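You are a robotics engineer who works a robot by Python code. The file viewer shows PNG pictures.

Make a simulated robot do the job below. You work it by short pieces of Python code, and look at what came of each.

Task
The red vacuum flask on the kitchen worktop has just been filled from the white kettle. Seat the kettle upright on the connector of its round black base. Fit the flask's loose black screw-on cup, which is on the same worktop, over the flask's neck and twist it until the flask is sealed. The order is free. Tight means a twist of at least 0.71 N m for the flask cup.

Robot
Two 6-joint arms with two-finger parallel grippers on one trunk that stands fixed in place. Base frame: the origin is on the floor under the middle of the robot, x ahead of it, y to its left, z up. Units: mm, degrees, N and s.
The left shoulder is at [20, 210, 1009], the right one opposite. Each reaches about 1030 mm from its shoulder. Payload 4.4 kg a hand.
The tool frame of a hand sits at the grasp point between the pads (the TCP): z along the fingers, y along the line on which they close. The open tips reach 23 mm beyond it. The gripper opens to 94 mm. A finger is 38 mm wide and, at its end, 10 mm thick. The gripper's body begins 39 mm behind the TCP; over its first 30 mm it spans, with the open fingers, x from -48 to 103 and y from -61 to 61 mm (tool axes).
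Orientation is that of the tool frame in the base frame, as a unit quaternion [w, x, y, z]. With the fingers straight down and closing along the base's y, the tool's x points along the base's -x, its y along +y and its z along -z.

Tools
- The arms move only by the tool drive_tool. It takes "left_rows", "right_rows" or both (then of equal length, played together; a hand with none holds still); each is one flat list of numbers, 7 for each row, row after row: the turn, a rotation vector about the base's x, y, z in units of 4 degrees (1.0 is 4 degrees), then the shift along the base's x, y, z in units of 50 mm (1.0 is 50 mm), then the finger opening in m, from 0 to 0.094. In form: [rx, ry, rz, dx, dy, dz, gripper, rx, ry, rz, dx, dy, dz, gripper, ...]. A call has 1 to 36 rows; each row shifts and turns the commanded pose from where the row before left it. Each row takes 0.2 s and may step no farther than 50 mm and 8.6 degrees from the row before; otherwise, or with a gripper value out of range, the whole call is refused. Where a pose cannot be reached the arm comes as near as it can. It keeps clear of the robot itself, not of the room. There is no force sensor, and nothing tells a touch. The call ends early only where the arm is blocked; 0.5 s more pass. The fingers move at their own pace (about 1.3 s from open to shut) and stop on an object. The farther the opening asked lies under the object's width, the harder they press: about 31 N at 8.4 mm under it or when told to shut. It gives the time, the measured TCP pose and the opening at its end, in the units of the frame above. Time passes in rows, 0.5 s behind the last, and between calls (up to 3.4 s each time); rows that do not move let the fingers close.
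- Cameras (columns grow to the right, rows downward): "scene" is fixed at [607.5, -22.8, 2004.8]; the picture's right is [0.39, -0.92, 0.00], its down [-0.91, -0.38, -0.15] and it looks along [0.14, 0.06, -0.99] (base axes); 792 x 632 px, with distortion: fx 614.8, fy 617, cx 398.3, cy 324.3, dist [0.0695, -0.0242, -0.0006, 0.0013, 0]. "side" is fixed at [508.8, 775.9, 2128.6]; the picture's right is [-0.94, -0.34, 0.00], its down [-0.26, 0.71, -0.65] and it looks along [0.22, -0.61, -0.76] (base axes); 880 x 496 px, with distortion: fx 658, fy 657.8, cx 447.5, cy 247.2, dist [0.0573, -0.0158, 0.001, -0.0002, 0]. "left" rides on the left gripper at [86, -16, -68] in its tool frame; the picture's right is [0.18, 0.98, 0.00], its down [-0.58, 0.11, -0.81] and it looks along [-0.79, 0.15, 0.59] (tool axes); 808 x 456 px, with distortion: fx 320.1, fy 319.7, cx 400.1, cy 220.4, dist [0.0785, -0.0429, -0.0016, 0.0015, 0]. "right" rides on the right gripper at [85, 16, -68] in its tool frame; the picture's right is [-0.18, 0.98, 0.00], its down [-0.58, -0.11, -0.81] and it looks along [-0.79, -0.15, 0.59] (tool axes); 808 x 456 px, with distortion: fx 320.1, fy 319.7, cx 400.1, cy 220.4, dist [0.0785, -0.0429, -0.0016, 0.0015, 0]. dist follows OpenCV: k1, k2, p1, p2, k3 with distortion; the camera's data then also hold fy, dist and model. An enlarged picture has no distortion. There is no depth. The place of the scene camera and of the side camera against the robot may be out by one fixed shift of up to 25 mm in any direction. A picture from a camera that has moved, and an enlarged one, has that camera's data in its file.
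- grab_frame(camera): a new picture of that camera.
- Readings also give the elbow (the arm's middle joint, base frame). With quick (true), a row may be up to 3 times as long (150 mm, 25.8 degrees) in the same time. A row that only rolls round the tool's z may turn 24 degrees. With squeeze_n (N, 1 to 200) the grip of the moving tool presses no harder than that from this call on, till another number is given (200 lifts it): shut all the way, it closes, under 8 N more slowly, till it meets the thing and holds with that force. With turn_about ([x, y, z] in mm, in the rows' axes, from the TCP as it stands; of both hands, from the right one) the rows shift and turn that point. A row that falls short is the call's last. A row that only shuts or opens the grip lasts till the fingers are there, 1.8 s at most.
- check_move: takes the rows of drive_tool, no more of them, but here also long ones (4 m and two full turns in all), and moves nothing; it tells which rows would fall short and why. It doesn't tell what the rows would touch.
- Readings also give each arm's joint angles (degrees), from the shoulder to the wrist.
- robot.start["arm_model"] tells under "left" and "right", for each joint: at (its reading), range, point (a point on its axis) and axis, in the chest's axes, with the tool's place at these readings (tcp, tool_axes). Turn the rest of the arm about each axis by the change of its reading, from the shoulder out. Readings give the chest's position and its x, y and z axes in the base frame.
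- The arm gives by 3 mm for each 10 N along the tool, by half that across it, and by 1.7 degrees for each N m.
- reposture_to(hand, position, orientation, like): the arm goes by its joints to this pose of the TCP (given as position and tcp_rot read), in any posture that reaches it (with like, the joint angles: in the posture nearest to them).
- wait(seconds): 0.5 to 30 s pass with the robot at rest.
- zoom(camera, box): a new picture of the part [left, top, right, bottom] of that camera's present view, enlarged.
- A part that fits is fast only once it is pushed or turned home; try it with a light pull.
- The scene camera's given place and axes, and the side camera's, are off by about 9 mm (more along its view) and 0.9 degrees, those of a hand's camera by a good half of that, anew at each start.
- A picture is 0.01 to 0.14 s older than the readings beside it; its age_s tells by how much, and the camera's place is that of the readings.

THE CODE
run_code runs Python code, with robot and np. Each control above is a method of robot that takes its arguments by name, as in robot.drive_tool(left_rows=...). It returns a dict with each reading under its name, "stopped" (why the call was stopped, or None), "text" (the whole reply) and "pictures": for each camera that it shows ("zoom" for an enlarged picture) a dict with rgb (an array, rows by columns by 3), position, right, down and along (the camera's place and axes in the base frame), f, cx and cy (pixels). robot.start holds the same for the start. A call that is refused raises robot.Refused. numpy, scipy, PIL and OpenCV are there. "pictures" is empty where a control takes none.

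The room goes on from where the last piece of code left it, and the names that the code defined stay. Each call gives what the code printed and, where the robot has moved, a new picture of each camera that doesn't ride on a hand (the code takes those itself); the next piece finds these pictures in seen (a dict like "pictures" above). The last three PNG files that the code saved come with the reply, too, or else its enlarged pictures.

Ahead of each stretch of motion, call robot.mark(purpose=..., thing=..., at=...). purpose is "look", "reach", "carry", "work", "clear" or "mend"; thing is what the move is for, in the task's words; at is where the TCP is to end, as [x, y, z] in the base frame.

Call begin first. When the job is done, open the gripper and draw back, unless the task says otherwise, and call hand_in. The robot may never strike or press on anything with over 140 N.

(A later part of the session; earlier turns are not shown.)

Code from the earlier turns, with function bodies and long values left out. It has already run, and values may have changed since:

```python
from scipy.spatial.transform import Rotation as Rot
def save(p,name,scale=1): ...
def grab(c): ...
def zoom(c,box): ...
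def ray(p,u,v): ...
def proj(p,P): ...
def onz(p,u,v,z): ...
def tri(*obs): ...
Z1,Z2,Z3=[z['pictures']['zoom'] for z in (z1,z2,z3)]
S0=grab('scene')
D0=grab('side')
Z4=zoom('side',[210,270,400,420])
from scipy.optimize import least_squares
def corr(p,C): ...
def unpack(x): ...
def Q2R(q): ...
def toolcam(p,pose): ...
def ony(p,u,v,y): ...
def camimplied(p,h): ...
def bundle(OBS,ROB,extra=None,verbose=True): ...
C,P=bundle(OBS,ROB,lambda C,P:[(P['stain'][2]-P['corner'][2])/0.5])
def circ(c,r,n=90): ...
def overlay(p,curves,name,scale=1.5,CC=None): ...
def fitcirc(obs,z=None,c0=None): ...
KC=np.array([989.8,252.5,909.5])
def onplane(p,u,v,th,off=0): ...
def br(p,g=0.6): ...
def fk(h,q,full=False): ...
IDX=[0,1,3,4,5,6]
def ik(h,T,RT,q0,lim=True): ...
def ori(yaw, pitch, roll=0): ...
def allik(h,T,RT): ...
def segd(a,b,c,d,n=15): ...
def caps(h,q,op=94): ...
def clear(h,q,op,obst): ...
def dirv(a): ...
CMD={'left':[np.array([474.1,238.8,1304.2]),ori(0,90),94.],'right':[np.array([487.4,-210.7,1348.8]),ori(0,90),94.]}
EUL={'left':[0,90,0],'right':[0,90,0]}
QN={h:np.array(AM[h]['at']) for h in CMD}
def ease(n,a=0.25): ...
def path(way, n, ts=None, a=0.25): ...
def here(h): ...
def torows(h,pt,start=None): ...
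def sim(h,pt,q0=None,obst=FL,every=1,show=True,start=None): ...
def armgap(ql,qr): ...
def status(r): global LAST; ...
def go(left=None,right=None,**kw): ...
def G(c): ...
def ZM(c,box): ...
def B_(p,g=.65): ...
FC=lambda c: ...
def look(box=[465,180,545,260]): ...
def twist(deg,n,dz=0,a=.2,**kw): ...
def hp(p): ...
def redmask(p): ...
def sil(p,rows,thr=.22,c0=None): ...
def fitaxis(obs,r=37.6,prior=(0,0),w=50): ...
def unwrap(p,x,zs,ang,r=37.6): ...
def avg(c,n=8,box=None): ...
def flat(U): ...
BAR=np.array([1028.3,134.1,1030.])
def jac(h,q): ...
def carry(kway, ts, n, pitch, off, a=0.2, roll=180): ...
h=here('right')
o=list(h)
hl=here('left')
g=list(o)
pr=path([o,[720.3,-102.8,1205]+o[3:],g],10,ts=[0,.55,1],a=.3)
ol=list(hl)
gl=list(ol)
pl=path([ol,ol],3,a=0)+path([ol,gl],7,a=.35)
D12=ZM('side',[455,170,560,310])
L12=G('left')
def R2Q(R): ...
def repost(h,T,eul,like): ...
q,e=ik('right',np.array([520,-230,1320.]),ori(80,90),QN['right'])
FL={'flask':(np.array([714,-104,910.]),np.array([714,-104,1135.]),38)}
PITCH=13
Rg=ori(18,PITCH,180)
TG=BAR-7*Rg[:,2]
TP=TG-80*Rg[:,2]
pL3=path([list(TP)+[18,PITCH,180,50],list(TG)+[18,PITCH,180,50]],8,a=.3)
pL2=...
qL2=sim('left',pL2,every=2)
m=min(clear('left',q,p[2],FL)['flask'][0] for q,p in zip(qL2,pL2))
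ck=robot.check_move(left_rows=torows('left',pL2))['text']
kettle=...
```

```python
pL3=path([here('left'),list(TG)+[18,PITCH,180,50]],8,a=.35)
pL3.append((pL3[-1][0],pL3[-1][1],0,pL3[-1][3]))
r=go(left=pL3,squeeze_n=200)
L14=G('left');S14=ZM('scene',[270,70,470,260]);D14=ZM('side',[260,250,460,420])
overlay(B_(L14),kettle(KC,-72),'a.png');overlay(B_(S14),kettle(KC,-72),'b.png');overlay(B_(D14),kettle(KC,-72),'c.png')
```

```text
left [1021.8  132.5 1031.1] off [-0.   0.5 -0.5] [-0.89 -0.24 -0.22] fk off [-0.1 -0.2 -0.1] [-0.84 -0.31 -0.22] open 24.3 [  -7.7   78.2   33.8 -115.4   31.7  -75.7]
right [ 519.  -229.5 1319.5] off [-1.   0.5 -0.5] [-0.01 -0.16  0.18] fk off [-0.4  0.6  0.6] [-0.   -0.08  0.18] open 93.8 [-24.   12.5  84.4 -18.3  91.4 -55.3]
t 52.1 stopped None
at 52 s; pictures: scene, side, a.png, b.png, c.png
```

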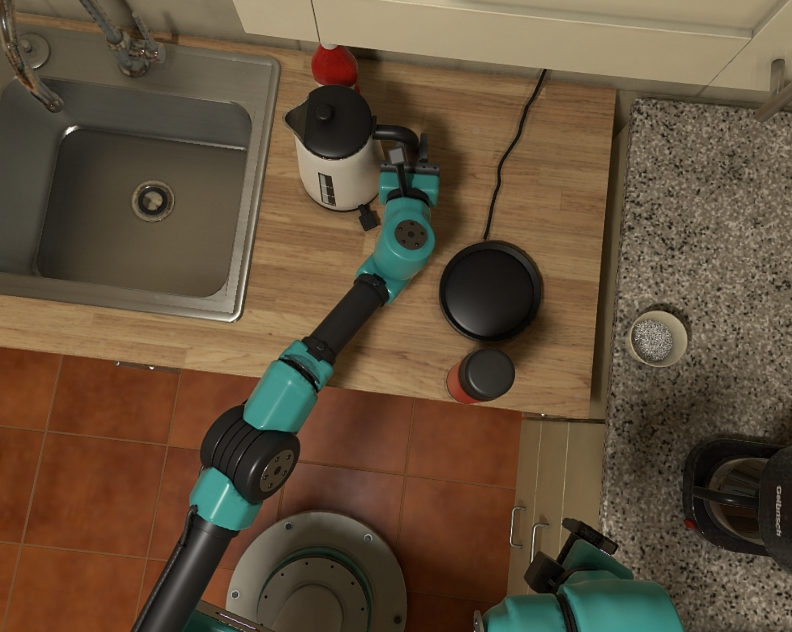

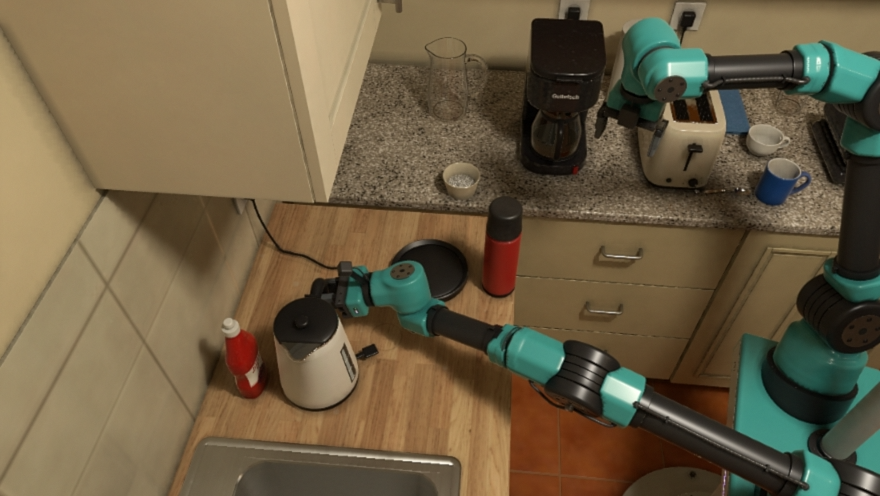

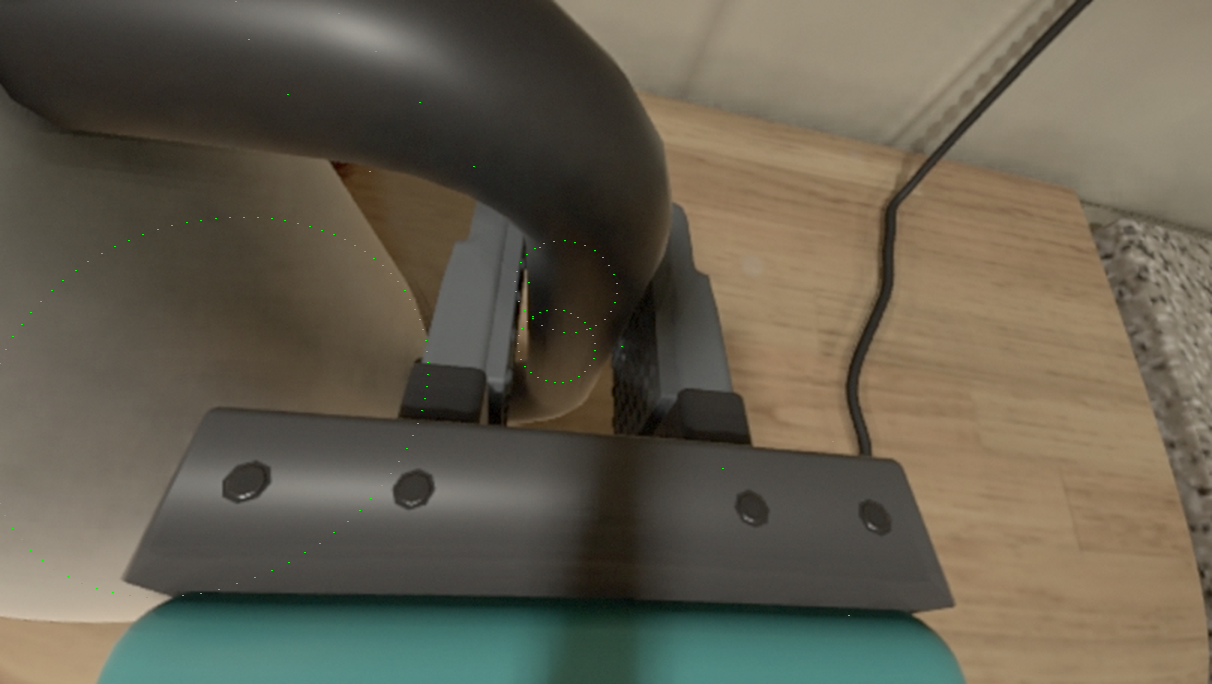

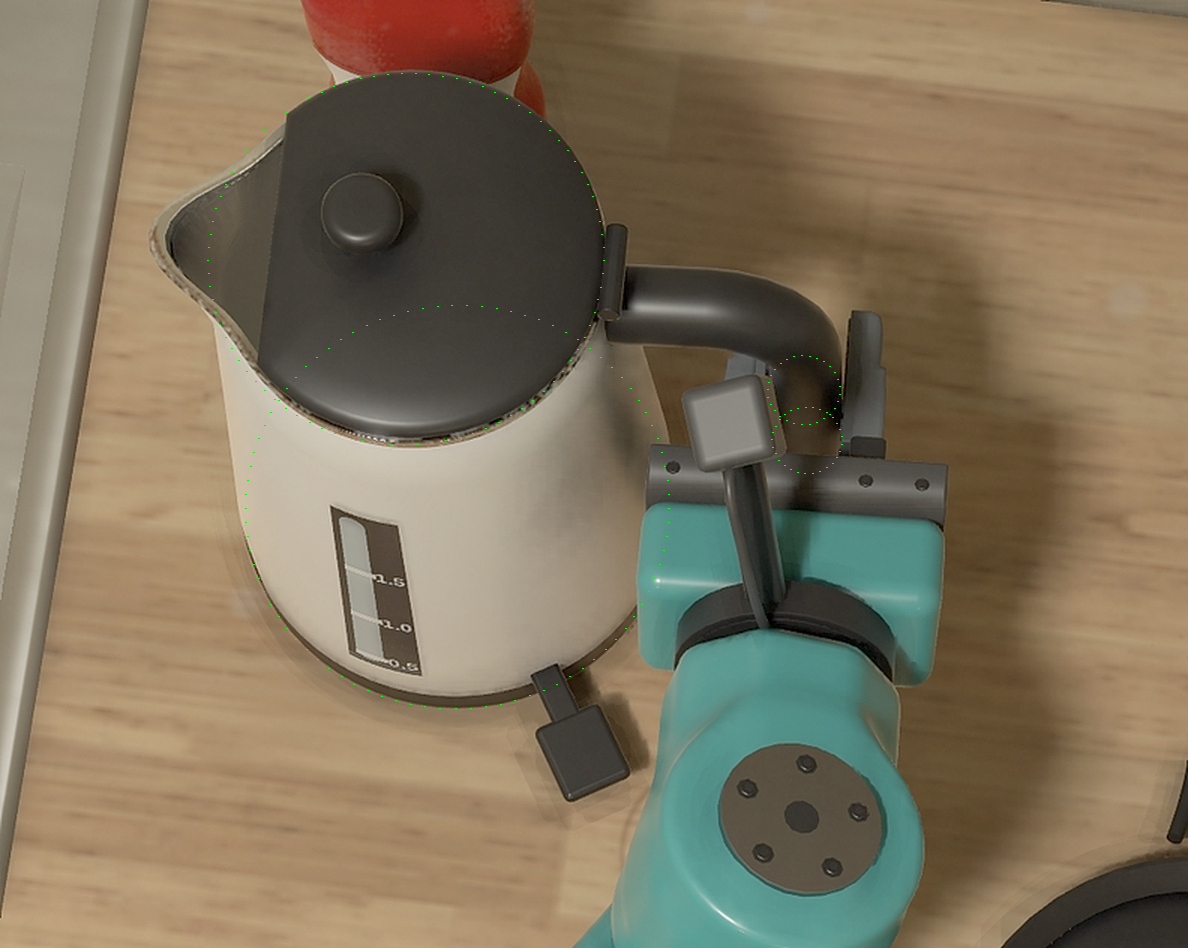

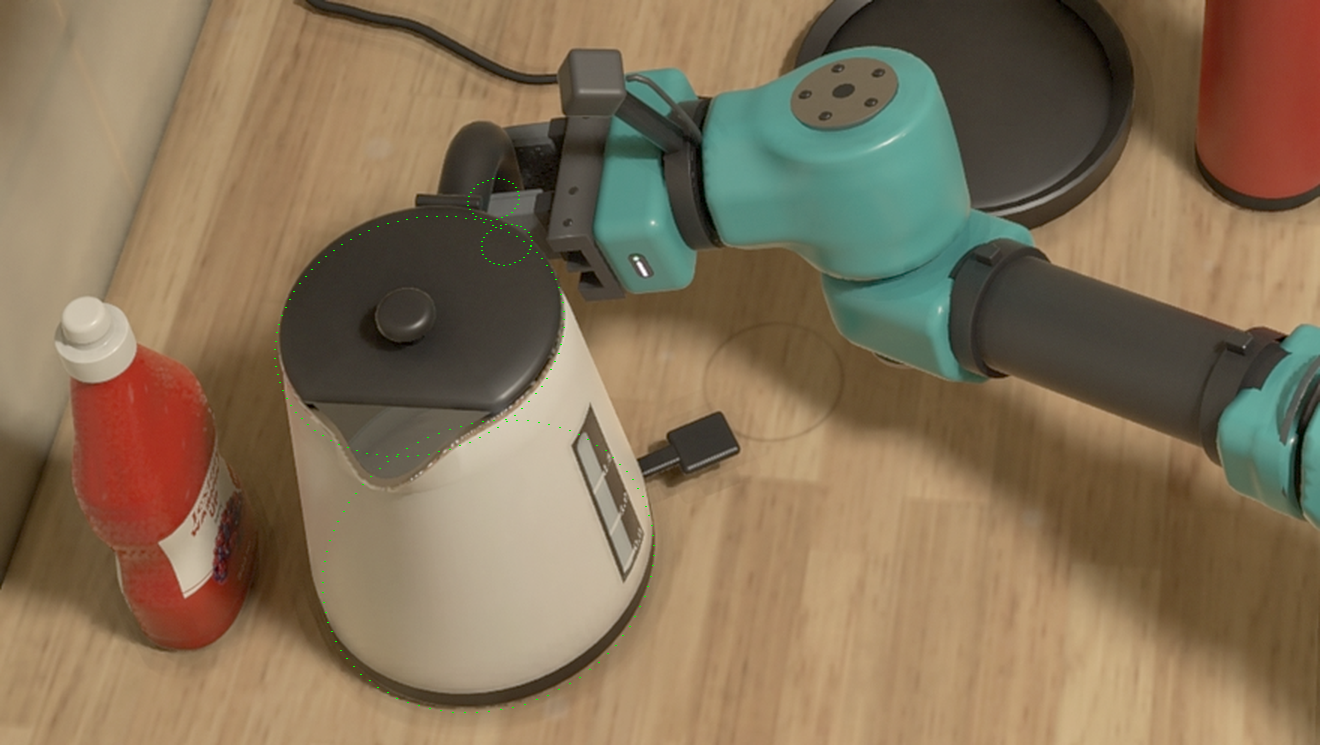

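```python
OFF=Rot.from_euler('z',-18,degrees=True).as_matrix()@(TG-KC);print(OFF)
UP=Rg.T@np.array([0,0,1.]);KT=Rg.T@(KC-TG)
def kpose(c,yaw): return np.array(c,float)+Rot.from_euler('z',yaw,degrees=True).as_matrix()@OFF,ori(yaw,PITCH,180)
def evalj(qa,qb):
    o=[]
    for s in np.linspace(0,1,11):
        T,R=fk('left',qa+(qb-qa)*s);u=R@UP;k=T+R@KT
        o.append(list(k)+[np.degrees(np.arctan2(R[1,2],R[0,2])),np.degrees(np.arccos(np.clip(u[2],-1,1)))])
    return np.array(o)
res=[]
for ya,ca in((10,[965,235,960]),(4,[955,220,960]),(4,[975,220,965]),(-2,[955,200,960]),(-2,[980,200,970]),(-8,[985,180,975])):
    qa,e=ik('left',*kpose(ca,ya),[-8,66,0,50,-130,28,-65])
    if e>.5: continue
    for yb in(-40,-50,-60,-75):
        for cb in([960,130,960],[945,80,960],[920,60,960],[970,80,965],[930,10,960]):
            qb,e=ik('left',*kpose(cb,yb),[-8,52,0,80,-90,-42,-133])
            if e>.5 or qb[5]>0: continue
            o=evalj(qa,qb);res.append((round(o[:,4].max(),1),ya,ca,yb,cb,qa.round(0)[IDX].tolist(),qb.round(0)[IDX].tolist(),round(o[:,2].min()),round(o[:,0].max()),round(np.linalg.svd(jac('left',qb))[1][-1],2)))
res.sort(key=lambda x:x[0])
for x in res[:25]:print(x)
```

```text
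[  -6.79252671 -124.50224581  122.07465738]
(np.float64(15.1), -8, [985, 180, 975], -40, [970, 80, 965], [-7.0, 61.0, 57.0, -162.0, 13.0, -37.0], [-14.0, 54.0, 77.0, -53.0, -23.0, -155.0], 951, 985, np.float64(0.21))
(np.float64(15.1), -8, [985, 180, 975], -40, [930, 10, 960], [-7.0, 61.0, 57.0, -162.0, 13.0, -37.0], [-21.0, 53.0, 81.0, -33.0, -22.0, -171.0], 954, 985, np.float64(0.22))
(np.float64(16.0), -2, [980, 200, 970], -40, [970, 80, 965], [-7.0, 61.0, 58.0, -149.0, 19.0, -48.0], [-14.0, 54.0, 77.0, -53.0, -23.0, -155.0], 942, 980, np.float64(0.21))
(np.float64(16.0), -8, [985, 180, 975], -40, [945, 80, 960], [-7.0, 61.0, 57.0, -162.0, 13.0, -37.0], [-15.0, 51.0, 83.0, -46.0, -24.0, -162.0], 948, 985, np.float64(0.23))
(np.float64(16.2), 10, [965, 235, 960], -75, [970, 80, 965], [-8.0, 64.0, 57.0, -132.0, 30.0, -60.0], [-0.0, 57.0, 66.0, -111.0, -60.0, -117.0], 919, 986, np.float64(0.34))
(np.float64(16.3), -8, [985, 180, 975], -40, [920, 60, 960], [-7.0, 61.0, 57.0, -162.0, 13.0, -37.0], [-18.0, 50.0, 87.0, -38.0, -25.0, -169.0], 949, 985, np.float64(0.24))
(np.float64(16.4), -8, [985, 180, 975], -40, [960, 130, 960], [-7.0, 61.0, 57.0, -162.0, 13.0, -37.0], [-11.0, 51.0, 82.0, -56.0, -26.0, -155.0], 944, 985, np.float64(0.23))
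(np.float64(16.5), -2, [980, 200, 970], -40, [930, 10, 960], [-7.0, 61.0, 58.0, -149.0, 19.0, -48.0], [-21.0, 53.0, 81.0, -33.0, -22.0, -171.0], 942, 980, np.float64(0.22))
(np.float64(16.7), 4, [975, 220, 965], -40, [970, 80, 965], [-8.0, 63.0, 57.0, -139.0, 24.0, -56.0], [-14.0, 54.0, 77.0, -53.0, -23.0, -155.0], 935, 975, np.float64(0.21))
(np.float64(17.0), -2, [980, 200, 970], -40, [945, 80, 960], [-7.0, 61.0, 58.0, -149.0, 19.0, -48.0], [-15.0, 51.0, 83.0, -46.0, -24.0, -162.0], 938, 980, np.float64(0.23))
(np.float64(17.1), 10, [965, 235, 960], -60, [970, 80, 965], [-8.0, 64.0, 57.0, -132.0, 30.0, -60.0], [-5.0, 53.0, 76.0, -93.0, -42.0, -128.0], 921, 970, np.float64(0.29))
(np.float64(17.1), 10, [965, 235, 960], -75, [960, 130, 960], [-8.0, 64.0, 57.0, -132.0, 30.0, -60.0], [3.0, 54.0, 68.0, -112.0, -63.0, -119.0], 914, 980, np.float64(0.36))
(np.float64(17.1), 4, [975, 220, 965], -50, [970, 80, 965], [-8.0, 63.0, 57.0, -139.0, 24.0, -56.0], [-10.0, 53.0, 79.0, -76.0, -32.0, -139.0], 928, 975, np.float64(0.24))
(np.float64(17.1), -2, [980, 200, 970], -40, [960, 130, 960], [-7.0, 61.0, 58.0, -149.0, 19.0, -48.0], [-11.0, 51.0, 82.0, -56.0, -26.0, -155.0], 935, 980, np.float64(0.23))
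(np.float64(17.1), -2, [980, 200, 970], -50, [970, 80, 965], [-7.0, 61.0, 58.0, -149.0, 19.0, -48.0], [-10.0, 53.0, 79.0, -76.0, -32.0, -139.0], 932, 980, np.float64(0.24))
(np.float64(17.1), -8, [985, 180, 975], -50, [970, 80, 965], [-7.0, 61.0, 57.0, -162.0, 13.0, -37.0], [-10.0, 53.0, 79.0, -76.0, -32.0, -139.0], 938, 985, np.float64(0.24))
(np.float64(17.2), 4, [975, 220, 965], -60, [970, 80, 965], [-8.0, 63.0, 57.0, -139.0, 24.0, -56.0], [-5.0, 53.0, 76.0, -93.0, -42.0, -128.0], 923, 975, np.float64(0.29))
(np.float64(17.2), 4, [975, 220, 965], -75, [970, 80, 965], [-8.0, 63.0, 57.0, -139.0, 24.0, -56.0], [-0.0, 57.0, 66.0, -111.0, -60.0, -117.0], 919, 980, np.float64(0.34))
(np.float64(17.4), -8, [985, 180, 975], -50, [930, 10, 960], [-7.0, 61.0, 57.0, -162.0, 13.0, -37.0], [-17.0, 52.0, 85.0, -59.0, -29.0, -153.0], 940, 985, np.float64(0.25))
(np.float64(17.5), 10, [965, 235, 960], -50, [970, 80, 965], [-8.0, 64.0, 57.0, -132.0, 30.0, -60.0], [-10.0, 53.0, 79.0, -76.0, -32.0, -139.0], 924, 970, np.float64(0.24))
(np.float64(17.5), -2, [980, 200, 970], -40, [920, 60, 960], [-7.0, 61.0, 58.0, -149.0, 19.0, -48.0], [-18.0, 50.0, 87.0, -38.0, -25.0, -169.0], 938, 980, np.float64(0.24))
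(np.float64(17.6), 4, [975, 220, 965], -40, [930, 10, 960], [-8.0, 63.0, 57.0, -139.0, 24.0, -56.0], [-21.0, 53.0, 81.0, -33.0, -22.0, -171.0], 934, 975, np.float64(0.22))
(np.float64(17.7), 4, [975, 220, 965], -40, [960, 130, 960], [-8.0, 63.0, 57.0, -139.0, 24.0, -56.0], [-11.0, 51.0, 82.0, -56.0, -26.0, -155.0], 928, 975, np.float64(0.23))
(np.float64(17.8), 10, [965, 235, 960], -40, [970, 80, 965], [-8.0, 64.0, 57.0, -132.0, 30.0, -60.0], [-14.0, 54.0, 77.0, -53.0, -23.0, -155.0], 928, 970, np.float64(0.21))
(np.float64(17.8), 4, [975, 220, 965], -40, [945, 80, 960], [-8.0, 63.0, 57.0, -139.0, 24.0, -56.0], [-15.0, 51.0, 83.0, -46.0, -24.0, -162.0], 930, 975, np.float64(0.23))
at 52 s; pictures: none, as the robot has not moved
```

```python
Sc=corr(S0,C);Dc=corr(D0,C)
W1,W2=onz(Sc,300,50,909.5),onz(Sc,612,89,909.5);print('back edge',W1.round(),W2.round(),onz(Dc,282,203,909.5).round(),onz(Dc,200,400,909.5).round())
print('bottle',onz(corr(Z4,C),265,395,909.5).round(),onz(corr(Z4,C),228,265,1040).round())
def upright(q4,q5,z,y,q0=None):
    def mk(x): return np.array([x[0],x[1],0,x[2],q4,q5,x[3]])
    def res(x):
        T,R=fk('left',mk(x));u=R@UP;k=T+R@KT;return [300*u[0],300*u[1],k[2]-z,k[1]-y]
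    s=least_squares(res,[-10,68,45,-200-q4] if q0 is None else q0[[0,1,3,6]]);q=mk(s.x);T,R=fk('left',q)
    return q,T+R@KT,np.degrees(np.arctan2(R[1,2],R[0,2])),np.linalg.norm(s.fun)
for z in(960,990,1020):
  for q4 in(-100,-115,-130):
    print('z',z,'q4',q4)
    for q5 in(20,10,0,-10,-20,-30):
        q,k,yaw,e=upright(q4,q5,z,120);J=jac('left',q)
        print('   ',q.round(0)[IDX],k.round(0),round(yaw),'e%.1f smin %.2f det %.1f'%(e,np.linalg.svd(J)[1][-1],np.linalg.det(J)),clear('left',q,24,FL)['flask'])
```

```text
back edge [1180.  420.  910.] [1329. -156.  910.] [1318. -167.  910.] [1196.  379.  910.]
bottle [1110.  324.  910.] [1109.  309. 1040.]
z 960 q4 -100
    [ -16.   81.   25. -100.   20.  -95.] [1020.  120.  960.] 0 e0.0 smin 0.03 det -0.6 (47, 'fore')
    [ -14.   79.   28. -100.   10.  -98.] [1043.  120.  960.] -9 e0.0 smin 0.03 det -0.5 (73, 'fore')
    [ -12.   77.   31. -100.    0. -100.] [1060.  120.  960.] -17 e0.0 smin 0.01 det -0.2 (101, 'fore')
    [ -10.   75.   35. -100.  -10. -103.] [1070.  120.  960.] -26 e0.0 smin 0.03 det 0.6 (131, 'fore')
    [  -8.   71.   40. -100.  -20. -106.] [1071.  120.  960.] -35 e0.0 smin 0.08 det 1.8 (159, 'knuckle')
    [  -5.   67.   48. -100.  -30. -111.] [1060.  120.  960.] -44 e0.0 smin 0.15 det 3.8 (182, 'bodyA')
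z 960 q4 -115
    [ -14.   76.   36. -115.   20.  -80.] [1013.  120.  960.] 0 e0.0 smin 0.11 det -2.0 (65, 'fore')
    [ -13.   77.   33. -115.   10.  -83.] [1037.  120.  960.] -8 e0.0 smin 0.06 det -1.1 (89, 'fore')
    [ -11.   77.   31. -115.    0.  -85.] [1056.  120.  960.] -16 e0.0 smin 0.02 det -0.4 (114, 'fore')
    [  -9.   77.   29. -115.  -10.  -88.] [1070.  120.  960.] -24 e0.0 smin 0.01 det 0.1 (141, 'fore')
    [  -7.   76.   29. -115.  -20.  -90.] [1078.  120.  960.] -32 e0.0 smin 0.03 det 0.6 (168, 'fore')
    [  -5.   75.   30. -115.  -30.  -92.] [1080.  120.  960.] -41 e0.0 smin 0.06 det 1.1 (195, 'bodyA')
z 960 q4 -130
    [ -13.   71.   46. -130.   20.  -65.] [1001.  120.  960.] -2 e0.0 smin 0.17 det -3.4 (59, 'knuckle')
    [ -12.   74.   38. -130.   10.  -68.] [1030.  120.  960.] -9 e0.0 smin 0.09 det -1.6 (86, 'knuckle')
    [ -10.   76.   31. -130.    0.  -70.] [1051.  120.  960.] -15 e0.0 smin 0.03 det -0.5 (110, 'knuckle')
    [  -8.   79.   25. -130.  -10.  -72.] [1066.  120.  960.] -22 e0.0 smin 0.01 det -0.1 (134, 'knuckle')
    [  -7.   81.   19. -130.  -20.  -73.] [1075.  120.  960.] -29 e0.0 smin 0.03 det -0.4 (156, 'knuckle')
    [  -5.   83.   13. -130.  -30.  -74.] [1078.  120.  960.] -36 e0.0 smin 0.08 det -1.2 (178, 'knuckle')
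z 990 q4 -100
    [ -16.   77.   29. -100.   20.  -95.] [1015.  120.  990.] -1 e0.0 smin 0.06 det -1.0 (48, 'fore')
    [ -14.   76.   32. -100.   10.  -98.] [1037.  120.  990.] -9 e0.0 smin 0.04 det -0.7 (74, 'fore')
    [ -12.   74.   35. -100.    0. -100.] [1053.  120.  990.] -18 e0.0 smin 0.01 det -0.2 (102, 'fore')
    [ -10.   71.   39. -100.  -10. -103.] [1062.  120.  990.] -27 e0.0 smin 0.04 det 0.7 (130, 'knuckle')
    [  -8.   68.   44. -100.  -20. -106.] [1061.  120.  990.] -36 e0.0 smin 0.10 det 2.2 (157, 'knuckle')
    [  -6.   63.   52. -100.  -30. -111.] [1048.  120.  990.] -45 e0.0 smin 0.16 det 4.3 (174, 'bodyA')
z 990 q4 -115
    [ -15.   72.   40. -115.   20.  -80.] [1006.  120.  990.] -1 e0.0 smin 0.13 det -2.5 (64, 'knuckle')
    [ -13.   73.   37. -115.   10.  -83.] [1031.  120.  990.] -9 e0.0 smin 0.07 det -1.3 (89, 'fore')
    [ -11.   73.   35. -115.    0.  -85.] [1050.  120.  990.] -17 e0.0 smin 0.02 det -0.4 (115, 'fore')
    [ -10.   73.   33. -115.  -10.  -88.] [1063.  120.  990.] -25 e0.0 smin 0.02 det 0.3 (142, 'fore')
    [  -8.   73.   33. -115.  -20.  -90.] [1071.  120.  990.] -33 e0.0 smin 0.05 det 1.0 (170, 'fore')
    [  -6.   72.   34. -115.  -30.  -92.] [1072.  120.  990.] -41 e0.0 smin 0.08 det 1.7 (189, 'bodyA')
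z 990 q4 -130
    [ -14.   67.   50. -130.   20.  -65.] [990. 120. 990.] -3 e0.0 smin 0.17 det -3.8 (56, 'knuckle')
    [ -12.   70.   42. -130.   10.  -68.] [1021.  120.  990.] -9 e0.0 smin 0.10 det -1.9 (84, 'knuckle')
    [ -11.   73.   35. -130.    0.  -70.] [1044.  120.  990.] -16 e0.0 smin 0.03 det -0.5 (110, 'knuckle')
    [  -9.   75.   29. -130.  -10.  -72.] [1061.  120.  990.] -23 e0.0 smin 0.01 det 0.1 (135, 'knuckle')
    [  -7.   77.   23. -130.  -20.  -73.] [1071.  120.  990.] -29 e0.0 smin 0.00 det 0.0 (158, 'knuckle')
    [  -6.   79.   17. -130.  -30.  -74.] [1075.  120.  990.] -36 e0.0 smin 0.04 det -0.7 (181, 'knuckle')
z 1020 q4 -100
    [ -17.   74.   34. -100.   20.  -95.] [1009.  120. 1020.] -1 e0.0 smin 0.08 det -1.5 (48, 'fore')
    [ -15.   72.   36. -100.   10.  -98.] [1030.  120. 1020.] -10 e0.0 smin 0.05 det -1.0 (75, 'fore')
    [ -13.   70.   39. -100.    0. -100.] [1045.  120. 1020.] -19 e0.0 smin 0.01 det -0.2 (101, 'knuckle')
    [ -11.   67.   43. -100.  -10. -103.] [1052.  120. 1020.] -27 e0.0 smin 0.04 det 0.9 (128, 'knuckle')
    [  -9.   64.   48. -100.  -20. -106.] [1049.  120. 1020.] -36 e0.0 smin 0.10 det 2.6 (155, 'knuckle')
    [  -7.   59.   56. -100.  -30. -111.] [1032.  120. 1020.] -46 e0.0 smin 0.18 det 4.8 (165, 'bodyA')
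z 1020 q4 -115
    [ -16.   68.   44. -115.   20.  -80.] [ 996.  120. 1020.] -2 e0.0 smin 0.14 det -2.9 (59, 'knuckle')
    [ -14.   69.   41. -115.   10.  -83.] [1022.  120. 1020.] -10 e0.0 smin 0.08 det -1.6 (86, 'knuckle')
    [ -12.   69.   39. -115.    0.  -85.] [1041.  120. 1020.] -18 e0.0 smin 0.02 det -0.5 (113, 'knuckle')
    [ -10.   69.   37. -115.  -10.  -87.] [1054.  120. 1020.] -26 e0.0 smin 0.03 det 0.5 (141, 'knuckle')
    [  -8.   69.   37. -115.  -20.  -90.] [1062.  120. 1020.] -34 e0.0 smin 0.07 det 1.4 (170, 'knuckle')
    [  -6.   68.   38. -115.  -30.  -92.] [1062.  120. 1020.] -42 e0.0 smin 0.11 det 2.3 (183, 'bodyA')
z 1020 q4 -130
    [ -15.   63.   54. -130.   20.  -65.] [ 977.  120. 1020.] -4 e0.0 smin 0.18 det -4.2 (57, 'knuckle')
    [ -13.   66.   46. -130.   10.  -68.] [1010.  120. 1020.] -10 e0.0 smin 0.10 det -2.1 (86, 'knuckle')
    [ -11.   69.   39. -130.    0.  -70.] [1035.  120. 1020.] -17 e0.0 smin 0.03 det -0.6 (113, 'knuckle')
    [ -10.   71.   33. -130.  -10.  -72.] [1053.  120. 1020.] -23 e0.0 smin 0.02 det 0.2 (138, 'knuckle')
    [  -8.   73.   27. -130.  -20.  -73.] [1064.  120. 1020.] -30 e0.0 smin 0.03 det 0.4 (162, 'knuckle')
    [  -6.   75.   21. -130.  -30.  -74.] [1070.  120. 1020.] -37 e0.0 smin 0.00 det -0.1 (185, 'knuckle')
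at 52 s; pictures: none, as the robot has not moved
```

```python
BOT=np.array([1110,315.]);res=[]
As=[upright(a4,a5,962,ya) for a4 in(-115,-122,-130) for a5 in(18,24) for ya in(200,170)]
Bs=[upright(b4,b5,962,yb) for b4 in(-85,-92,-100,-106) for b5 in(-22,-28,-34) for yb in(120,70)]
sm=lambda q:np.linalg.svd(jac('left',q))[1][-1]
As=[(a,sm(a[0])) for a in As];Bs=[(b,sm(b[0])) for b in Bs]
for a,sa in As:
    for b,sb in Bs:
        if min(sa,sb)<.12:continue
        o=evalj(a[0],b[0])
        res.append((round(float(o[:,4].max()),1),a[0].round(0)[IDX].tolist(),a[1].round().tolist(),round(a[2]),b[0].round(0)[IDX].tolist(),b[1].round().tolist(),round(b[2]),round(o[:,2].min()),round(o[:,0].max()),round(np.linalg.norm(o[:,:2]-BOT,axis=1).min()-116),round(float(sa),2),round(float(sb),2)))
res.sort(key=lambda x:x[0])
for x in res[:24]:print(x)
```

```text
(4.6, [-11.0, 74.0, 37.0, -115.0, 24.0, -79.0], [1006.0, 200.0, 962.0], 7, [-4.0, 69.0, 43.0, -106.0, -34.0, -105.0], [1065.0, 120.0, 962.0], -47, 949, 1065, 34, 0.13, 0.15)
(4.6, [-11.0, 74.0, 37.0, -115.0, 24.0, -79.0], [1006.0, 200.0, 962.0], 7, [-7.0, 70.0, 43.0, -106.0, -34.0, -105.0], [1060.0, 70.0, 962.0], -49, 949, 1060, 39, 0.13, 0.15)
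(4.6, [-12.0, 74.0, 37.0, -115.0, 24.0, -79.0], [1005.0, 170.0, 962.0], 6, [-4.0, 69.0, 43.0, -106.0, -34.0, -105.0], [1065.0, 120.0, 962.0], -47, 949, 1065, 54, 0.13, 0.15)
(4.6, [-12.0, 74.0, 37.0, -115.0, 24.0, -79.0], [1005.0, 170.0, 962.0], 6, [-7.0, 70.0, 43.0, -106.0, -34.0, -105.0], [1060.0, 70.0, 962.0], -49, 949, 1060, 62, 0.13, 0.15)
(5.3, [-11.0, 74.0, 37.0, -115.0, 24.0, -79.0], [1006.0, 200.0, 962.0], 7, [-6.0, 68.0, 46.0, -100.0, -28.0, -110.0], [1063.0, 120.0, 962.0], -42, 948, 1063, 36, 0.13, 0.14)
(5.3, [-11.0, 74.0, 37.0, -115.0, 24.0, -79.0], [1006.0, 200.0, 962.0], 7, [-8.0, 69.0, 46.0, -100.0, -28.0, -110.0], [1058.0, 70.0, 962.0], -45, 948, 1058, 39, 0.13, 0.14)
(5.3, [-12.0, 74.0, 37.0, -115.0, 24.0, -79.0], [1005.0, 170.0, 962.0], 6, [-6.0, 68.0, 46.0, -100.0, -28.0, -110.0], [1063.0, 120.0, 962.0], -42, 948, 1063, 56, 0.13, 0.14)
(5.3, [-12.0, 74.0, 37.0, -115.0, 24.0, -79.0], [1005.0, 170.0, 962.0], 6, [-8.0, 69.0, 46.0, -100.0, -28.0, -110.0], [1058.0, 70.0, 962.0], -45, 948, 1058, 63, 0.13, 0.14)
(5.5, [-9.0, 72.0, 39.0, -122.0, 18.0, -74.0], [1018.0, 200.0, 962.0], 2, [-4.0, 69.0, 43.0, -106.0, -34.0, -105.0], [1065.0, 120.0, 962.0], -47, 946, 1065, 31, 0.13, 0.15)
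(5.5, [-9.0, 72.0, 39.0, -122.0, 18.0, -74.0], [1018.0, 200.0, 962.0], 2, [-7.0, 70.0, 43.0, -106.0, -34.0, -105.0], [1060.0, 70.0, 962.0], -49, 946, 1060, 31, 0.13, 0.15)
(5.5, [-11.0, 73.0, 40.0, -122.0, 18.0, -74.0], [1017.0, 170.0, 962.0], 0, [-4.0, 69.0, 43.0, -106.0, -34.0, -105.0], [1065.0, 120.0, 962.0], -47, 946, 1065, 53, 0.13, 0.15)
(5.5, [-11.0, 73.0, 40.0, -122.0, 18.0, -74.0], [1017.0, 170.0, 962.0], 0, [-7.0, 70.0, 43.0, -106.0, -34.0, -105.0], [1060.0, 70.0, 962.0], -49, 946, 1060, 56, 0.13, 0.15)
(5.9, [-9.0, 72.0, 39.0, -122.0, 18.0, -74.0], [1018.0, 200.0, 962.0], 2, [-6.0, 68.0, 46.0, -100.0, -28.0, -110.0], [1063.0, 120.0, 962.0], -42, 946, 1063, 31, 0.13, 0.14)
(5.9, [-9.0, 72.0, 39.0, -122.0, 18.0, -74.0], [1018.0, 200.0, 962.0], 2, [-8.0, 69.0, 46.0, -100.0, -28.0, -110.0], [1058.0, 70.0, 962.0], -45, 946, 1058, 31, 0.13, 0.14)
(5.9, [-11.0, 73.0, 40.0, -122.0, 18.0, -74.0], [1017.0, 170.0, 962.0], 0, [-6.0, 68.0, 46.0, -100.0, -28.0, -110.0], [1063.0, 120.0, 962.0], -42, 946, 1063, 55, 0.13, 0.14)
(5.9, [-11.0, 73.0, 40.0, -122.0, 18.0, -74.0], [1017.0, 170.0, 962.0], 0, [-8.0, 69.0, 46.0, -100.0, -28.0, -110.0], [1058.0, 70.0, 962.0], -45, 946, 1058, 56, 0.13, 0.14)
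(6.0, [-11.0, 74.0, 37.0, -115.0, 24.0, -79.0], [1006.0, 200.0, 962.0], 7, [-8.0, 67.0, 48.0, -92.0, -22.0, -116.0], [1060.0, 120.0, 962.0], -38, 946, 1060, 39, 0.13, 0.12)
(6.0, [-11.0, 74.0, 37.0, -115.0, 24.0, -79.0], [1006.0, 200.0, 962.0], 7, [-10.0, 68.0, 48.0, -92.0, -22.0, -116.0], [1055.0, 70.0, 962.0], -40, 947, 1055, 39, 0.13, 0.12)
(6.0, [-12.0, 74.0, 37.0, -115.0, 24.0, -79.0], [1005.0, 170.0, 962.0], 6, [-10.0, 68.0, 48.0, -92.0, -22.0, -116.0], [1055.0, 70.0, 962.0], -40, 946, 1055, 63, 0.13, 0.12)
(6.1, [-12.0, 74.0, 37.0, -115.0, 24.0, -79.0], [1005.0, 170.0, 962.0], 6, [-8.0, 67.0, 48.0, -92.0, -22.0, -116.0], [1060.0, 120.0, 962.0], -38, 946, 1060, 60, 0.13, 0.12)
(6.2, [-9.0, 72.0, 39.0, -122.0, 18.0, -74.0], [1018.0, 200.0, 962.0], 2, [-10.0, 68.0, 48.0, -92.0, -22.0, -116.0], [1055.0, 70.0, 962.0], -40, 946, 1055, 31, 0.13, 0.12)
(6.3, [-9.0, 72.0, 39.0, -122.0, 18.0, -74.0], [1018.0, 200.0, 962.0], 2, [-8.0, 67.0, 48.0, -92.0, -22.0, -116.0], [1060.0, 120.0, 962.0], -38, 946, 1060, 31, 0.13, 0.12)
(6.3, [-11.0, 73.0, 40.0, -122.0, 18.0, -74.0], [1017.0, 170.0, 962.0], 0, [-8.0, 67.0, 48.0, -92.0, -22.0, -116.0], [1060.0, 120.0, 962.0], -38, 946, 1060, 56, 0.13, 0.12)
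(6.3, [-11.0, 73.0, 40.0, -122.0, 18.0, -74.0], [1017.0, 170.0, 962.0], 0, [-10.0, 68.0, 48.0, -92.0, -22.0, -116.0], [1055.0, 70.0, 962.0], -40, 946, 1055, 56, 0.13, 0.12)
at 52 s; pictures: none, as the robot has not moved
```

```python
robot.mark(purpose='carry',thing="the white kettle to its round black base",at=[770,-16,1045])
p=carry([list(KC)+[18],[KC[0]-3,KC[1]-3,KC[2]+32,18]],[0,1],7,PITCH,OFF,a=.4)
r=go(left=p)
def kfit_guess():
    T=np.array(LAST['left_position']);R=Q2R(LAST['left_tcp_rot']).as_matrix();return T+R@KT,R@Rg.T
c,Rk=kfit_guess();print(c)
L15=G('left');S15=ZM('scene',[270,60,470,250]);D15=ZM('side',[250,250,450,420])
overlay(B_(L15),kettle(c,-72,Rk),'a.png',1);overlay(B_(S15),kettle(c,-72,Rk),'b.png');overlay(B_(D15),kettle(c,-72,Rk),'c.png')
```

```text
left [1020.   129.7 1062.3] off [ 1.2  0.7 -1.3] [-0.11 -0.1   0.28] fk off [ 0.2  0.3 -0.8] [-0.18  0.01  0.25] open 35.3 [  -9.1   76.9   32.8 -110.3   32.6  -81.6]
right [ 518.8 -228.9 1320.5] off [-1.2  1.1  0.5] [-0.01 -0.16  0.18] fk off [-0.4  0.6  0.6] [-0.   -0.08  0.18] open 93.8 [-24.   12.5  84.4 -18.3  91.4 -55.3]
t 53.9 stopped None
[987.60888752 249.80582573 939.92934966]
at 54 s; pictures: scene, side, a.png, b.png, c.png
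```

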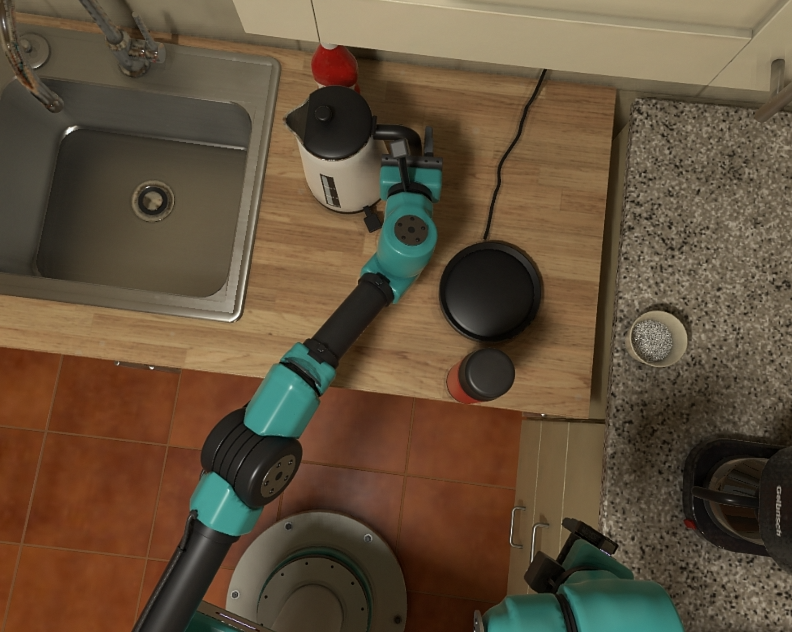

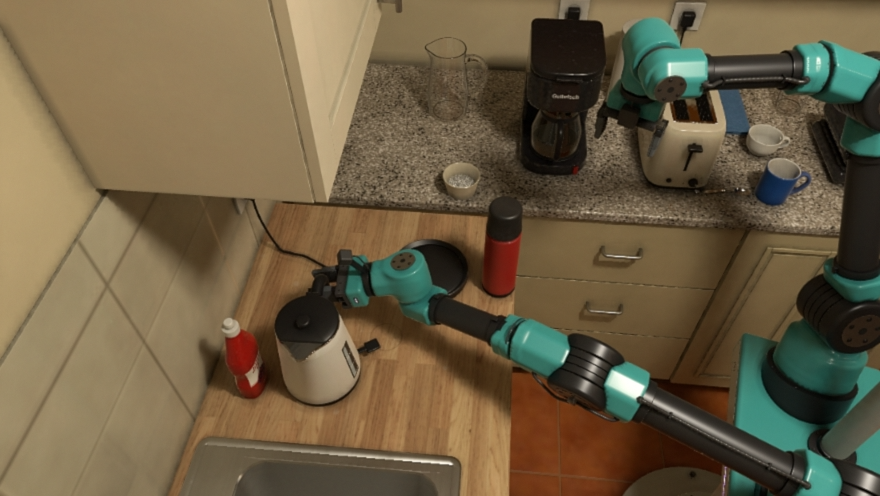

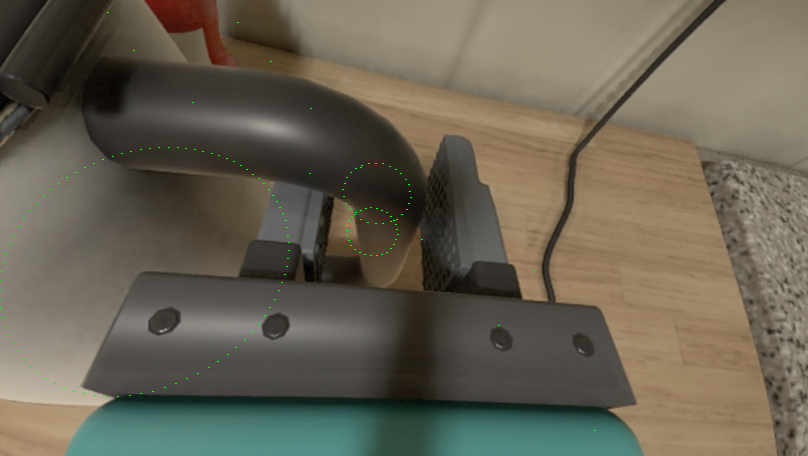

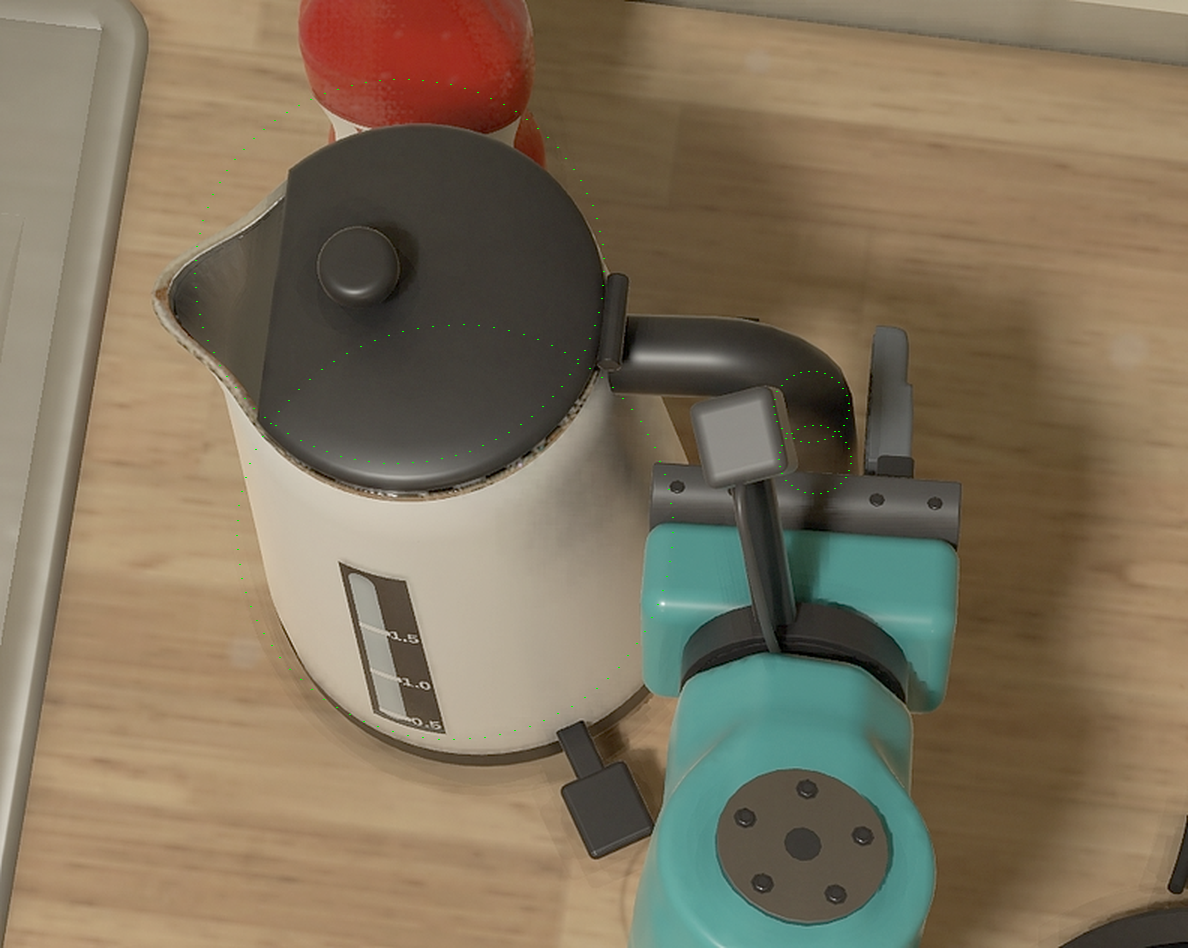

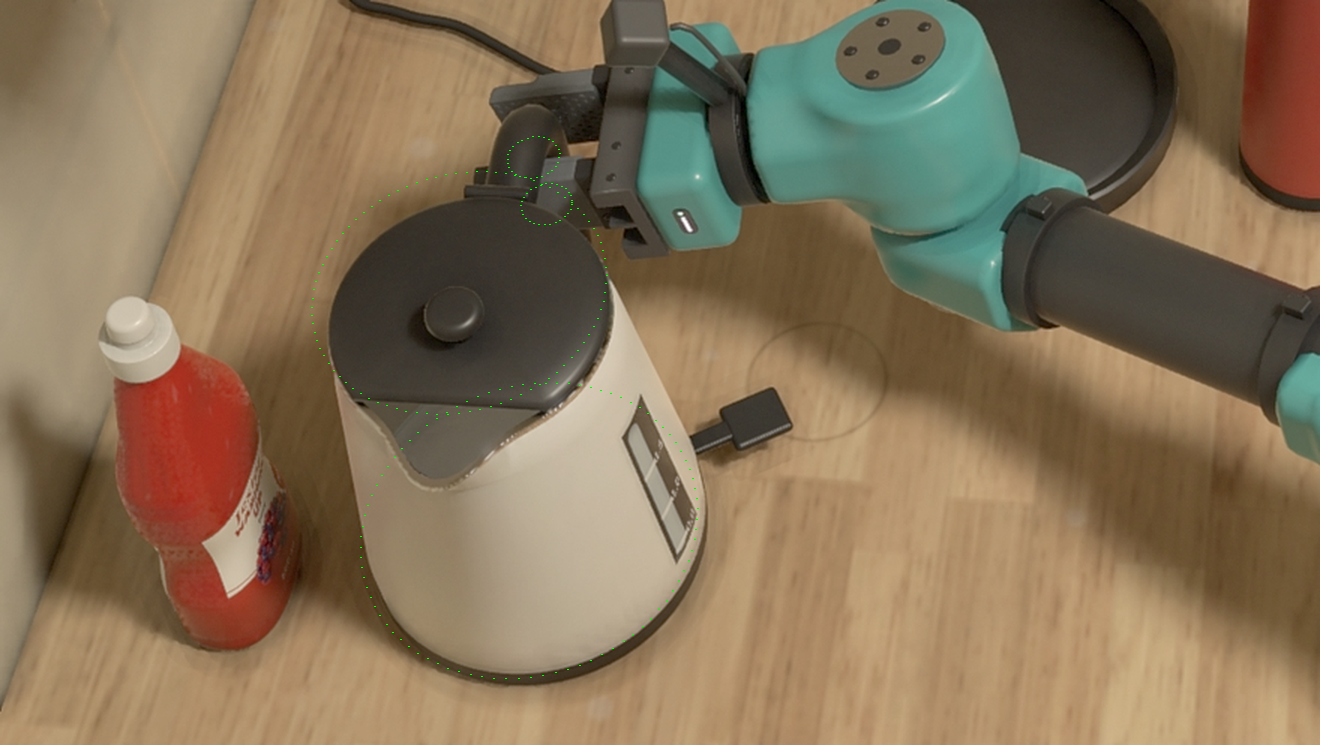

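```python
Rk0=Rot.from_euler('z',-72,degrees=True).as_matrix()
# kettle frame: x toward the handle, origin at the bottom centre
hinge=tri((corr(Z1,C),434,283),(corr(Z4,C),461,90))[0]
KF={n:Rk0.T@(np.array(P[n] if n!='hinge' else hinge)-KC) for n in('g_ts','g_th','g_bh','g_bs','lever','knob','spout','hinge')}
print({k:v.round(1) for k,v in KF.items()})
def kfit(obs,c0,th0):
    def pose(x): return x[:3],Rot.from_euler('ZYX',x[3:],degrees=True).as_matrix()
    def res(x):
        c,R=pose(x);return np.concatenate([proj(corr(p,C),c+R@KF[n])[0]-np.array([u,v])/s+(.5-.5/s) for p,n,u,v,s in obs])
    s=least_squares(res,list(c0)+[th0,0,0],loss='soft_l1');c,R=pose(s.x)
    rim=circ([0,0,0],78)@R.T+c
    print('centre',c.round(1),'yaw,pitch,roll',s.x[3:].round(1),'rms',np.std(s.fun).round(1),'rim z',rim[:,2].min().round(1),rim[:,2].max().round(1));return c,R
c15,R15=kfit([(S15,'knob',358,264,1.5),(S15,'spout',153,299,1.5),(S15,'hinge',613,321,1.5),(S15,'lever',607,808,1.5),(S15,'g_ts',339,562,1.5),(S15,'g_th',405,581,1.5),(S15,'g_bh',445,733,1.5),(S15,'g_bs',379,714,1.5),
 (D15,'knob',454,311,1.5),(D15,'spout',443,491,1.5),(D15,'hinge',498,192,1.5),(D15,'lever',756,417,1.5),(D15,'g_th',641,396,1.5),(D15,'g_ts',623,440,1.5),(D15,'g_bs',677,562,1.5)],KC,-72)
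T=np.array(LAST['left_position']);R=Q2R(LAST['left_tcp_rot']).as_matrix()
print('TCP in kettle frame',(R15.T@(T-c15)).round(1))
for x in(-17.5,17.5):
    for y in(-17.6,17.6): print(x,y,(R15.T@(T+R@[x,y,7]-c15)).round(1))
LZ15=ZM('left',[220,110,540,310]);save(br(LZ15,.55),'a.png',1.5)
DZ15=ZM('side',[295,250,375,315]);save(br(DZ15,.55),'b.png',1.5)
RZ15=G('right');save(br(RZ15,.7),'c.png',1.5)
```

```text
{'g_ts': array([-25.8, -61.8, 145.8]), 'g_th': array([ -3.9, -66.4, 145.5]), 'g_bh': array([ -4.8, -78.8,  35.3]), 'g_bs': array([-30.6, -72.5,  36. ]), 'lever': array([ 53.5, -98. ,  23.4]), 'knob': array([-1.340e+01, -1.000e-01,  2.247e+02]), 'spout': array([-80.3,  -1.9, 194.7]), 'hinge': array([ 62.2,  -2.2, 199.8])}
centre [990.5 239.2 913.7] yaw,pitch,roll [-72.3  -2.8  -0.1] rms 1.2 rim z 909.9 917.5
TCP in kettle frame [120.4  -5.3 142.9]
-17.5 -17.6 [101.9  -2.6 125.1]
-17.5 17.6 [137.1  -2.2 123.4]
17.5 -17.6 [103.4   5.3 159.2]
17.5 17.6 [138.6   5.6 157.5]
at 54 s; pictures: a.png, b.png, c.png
```

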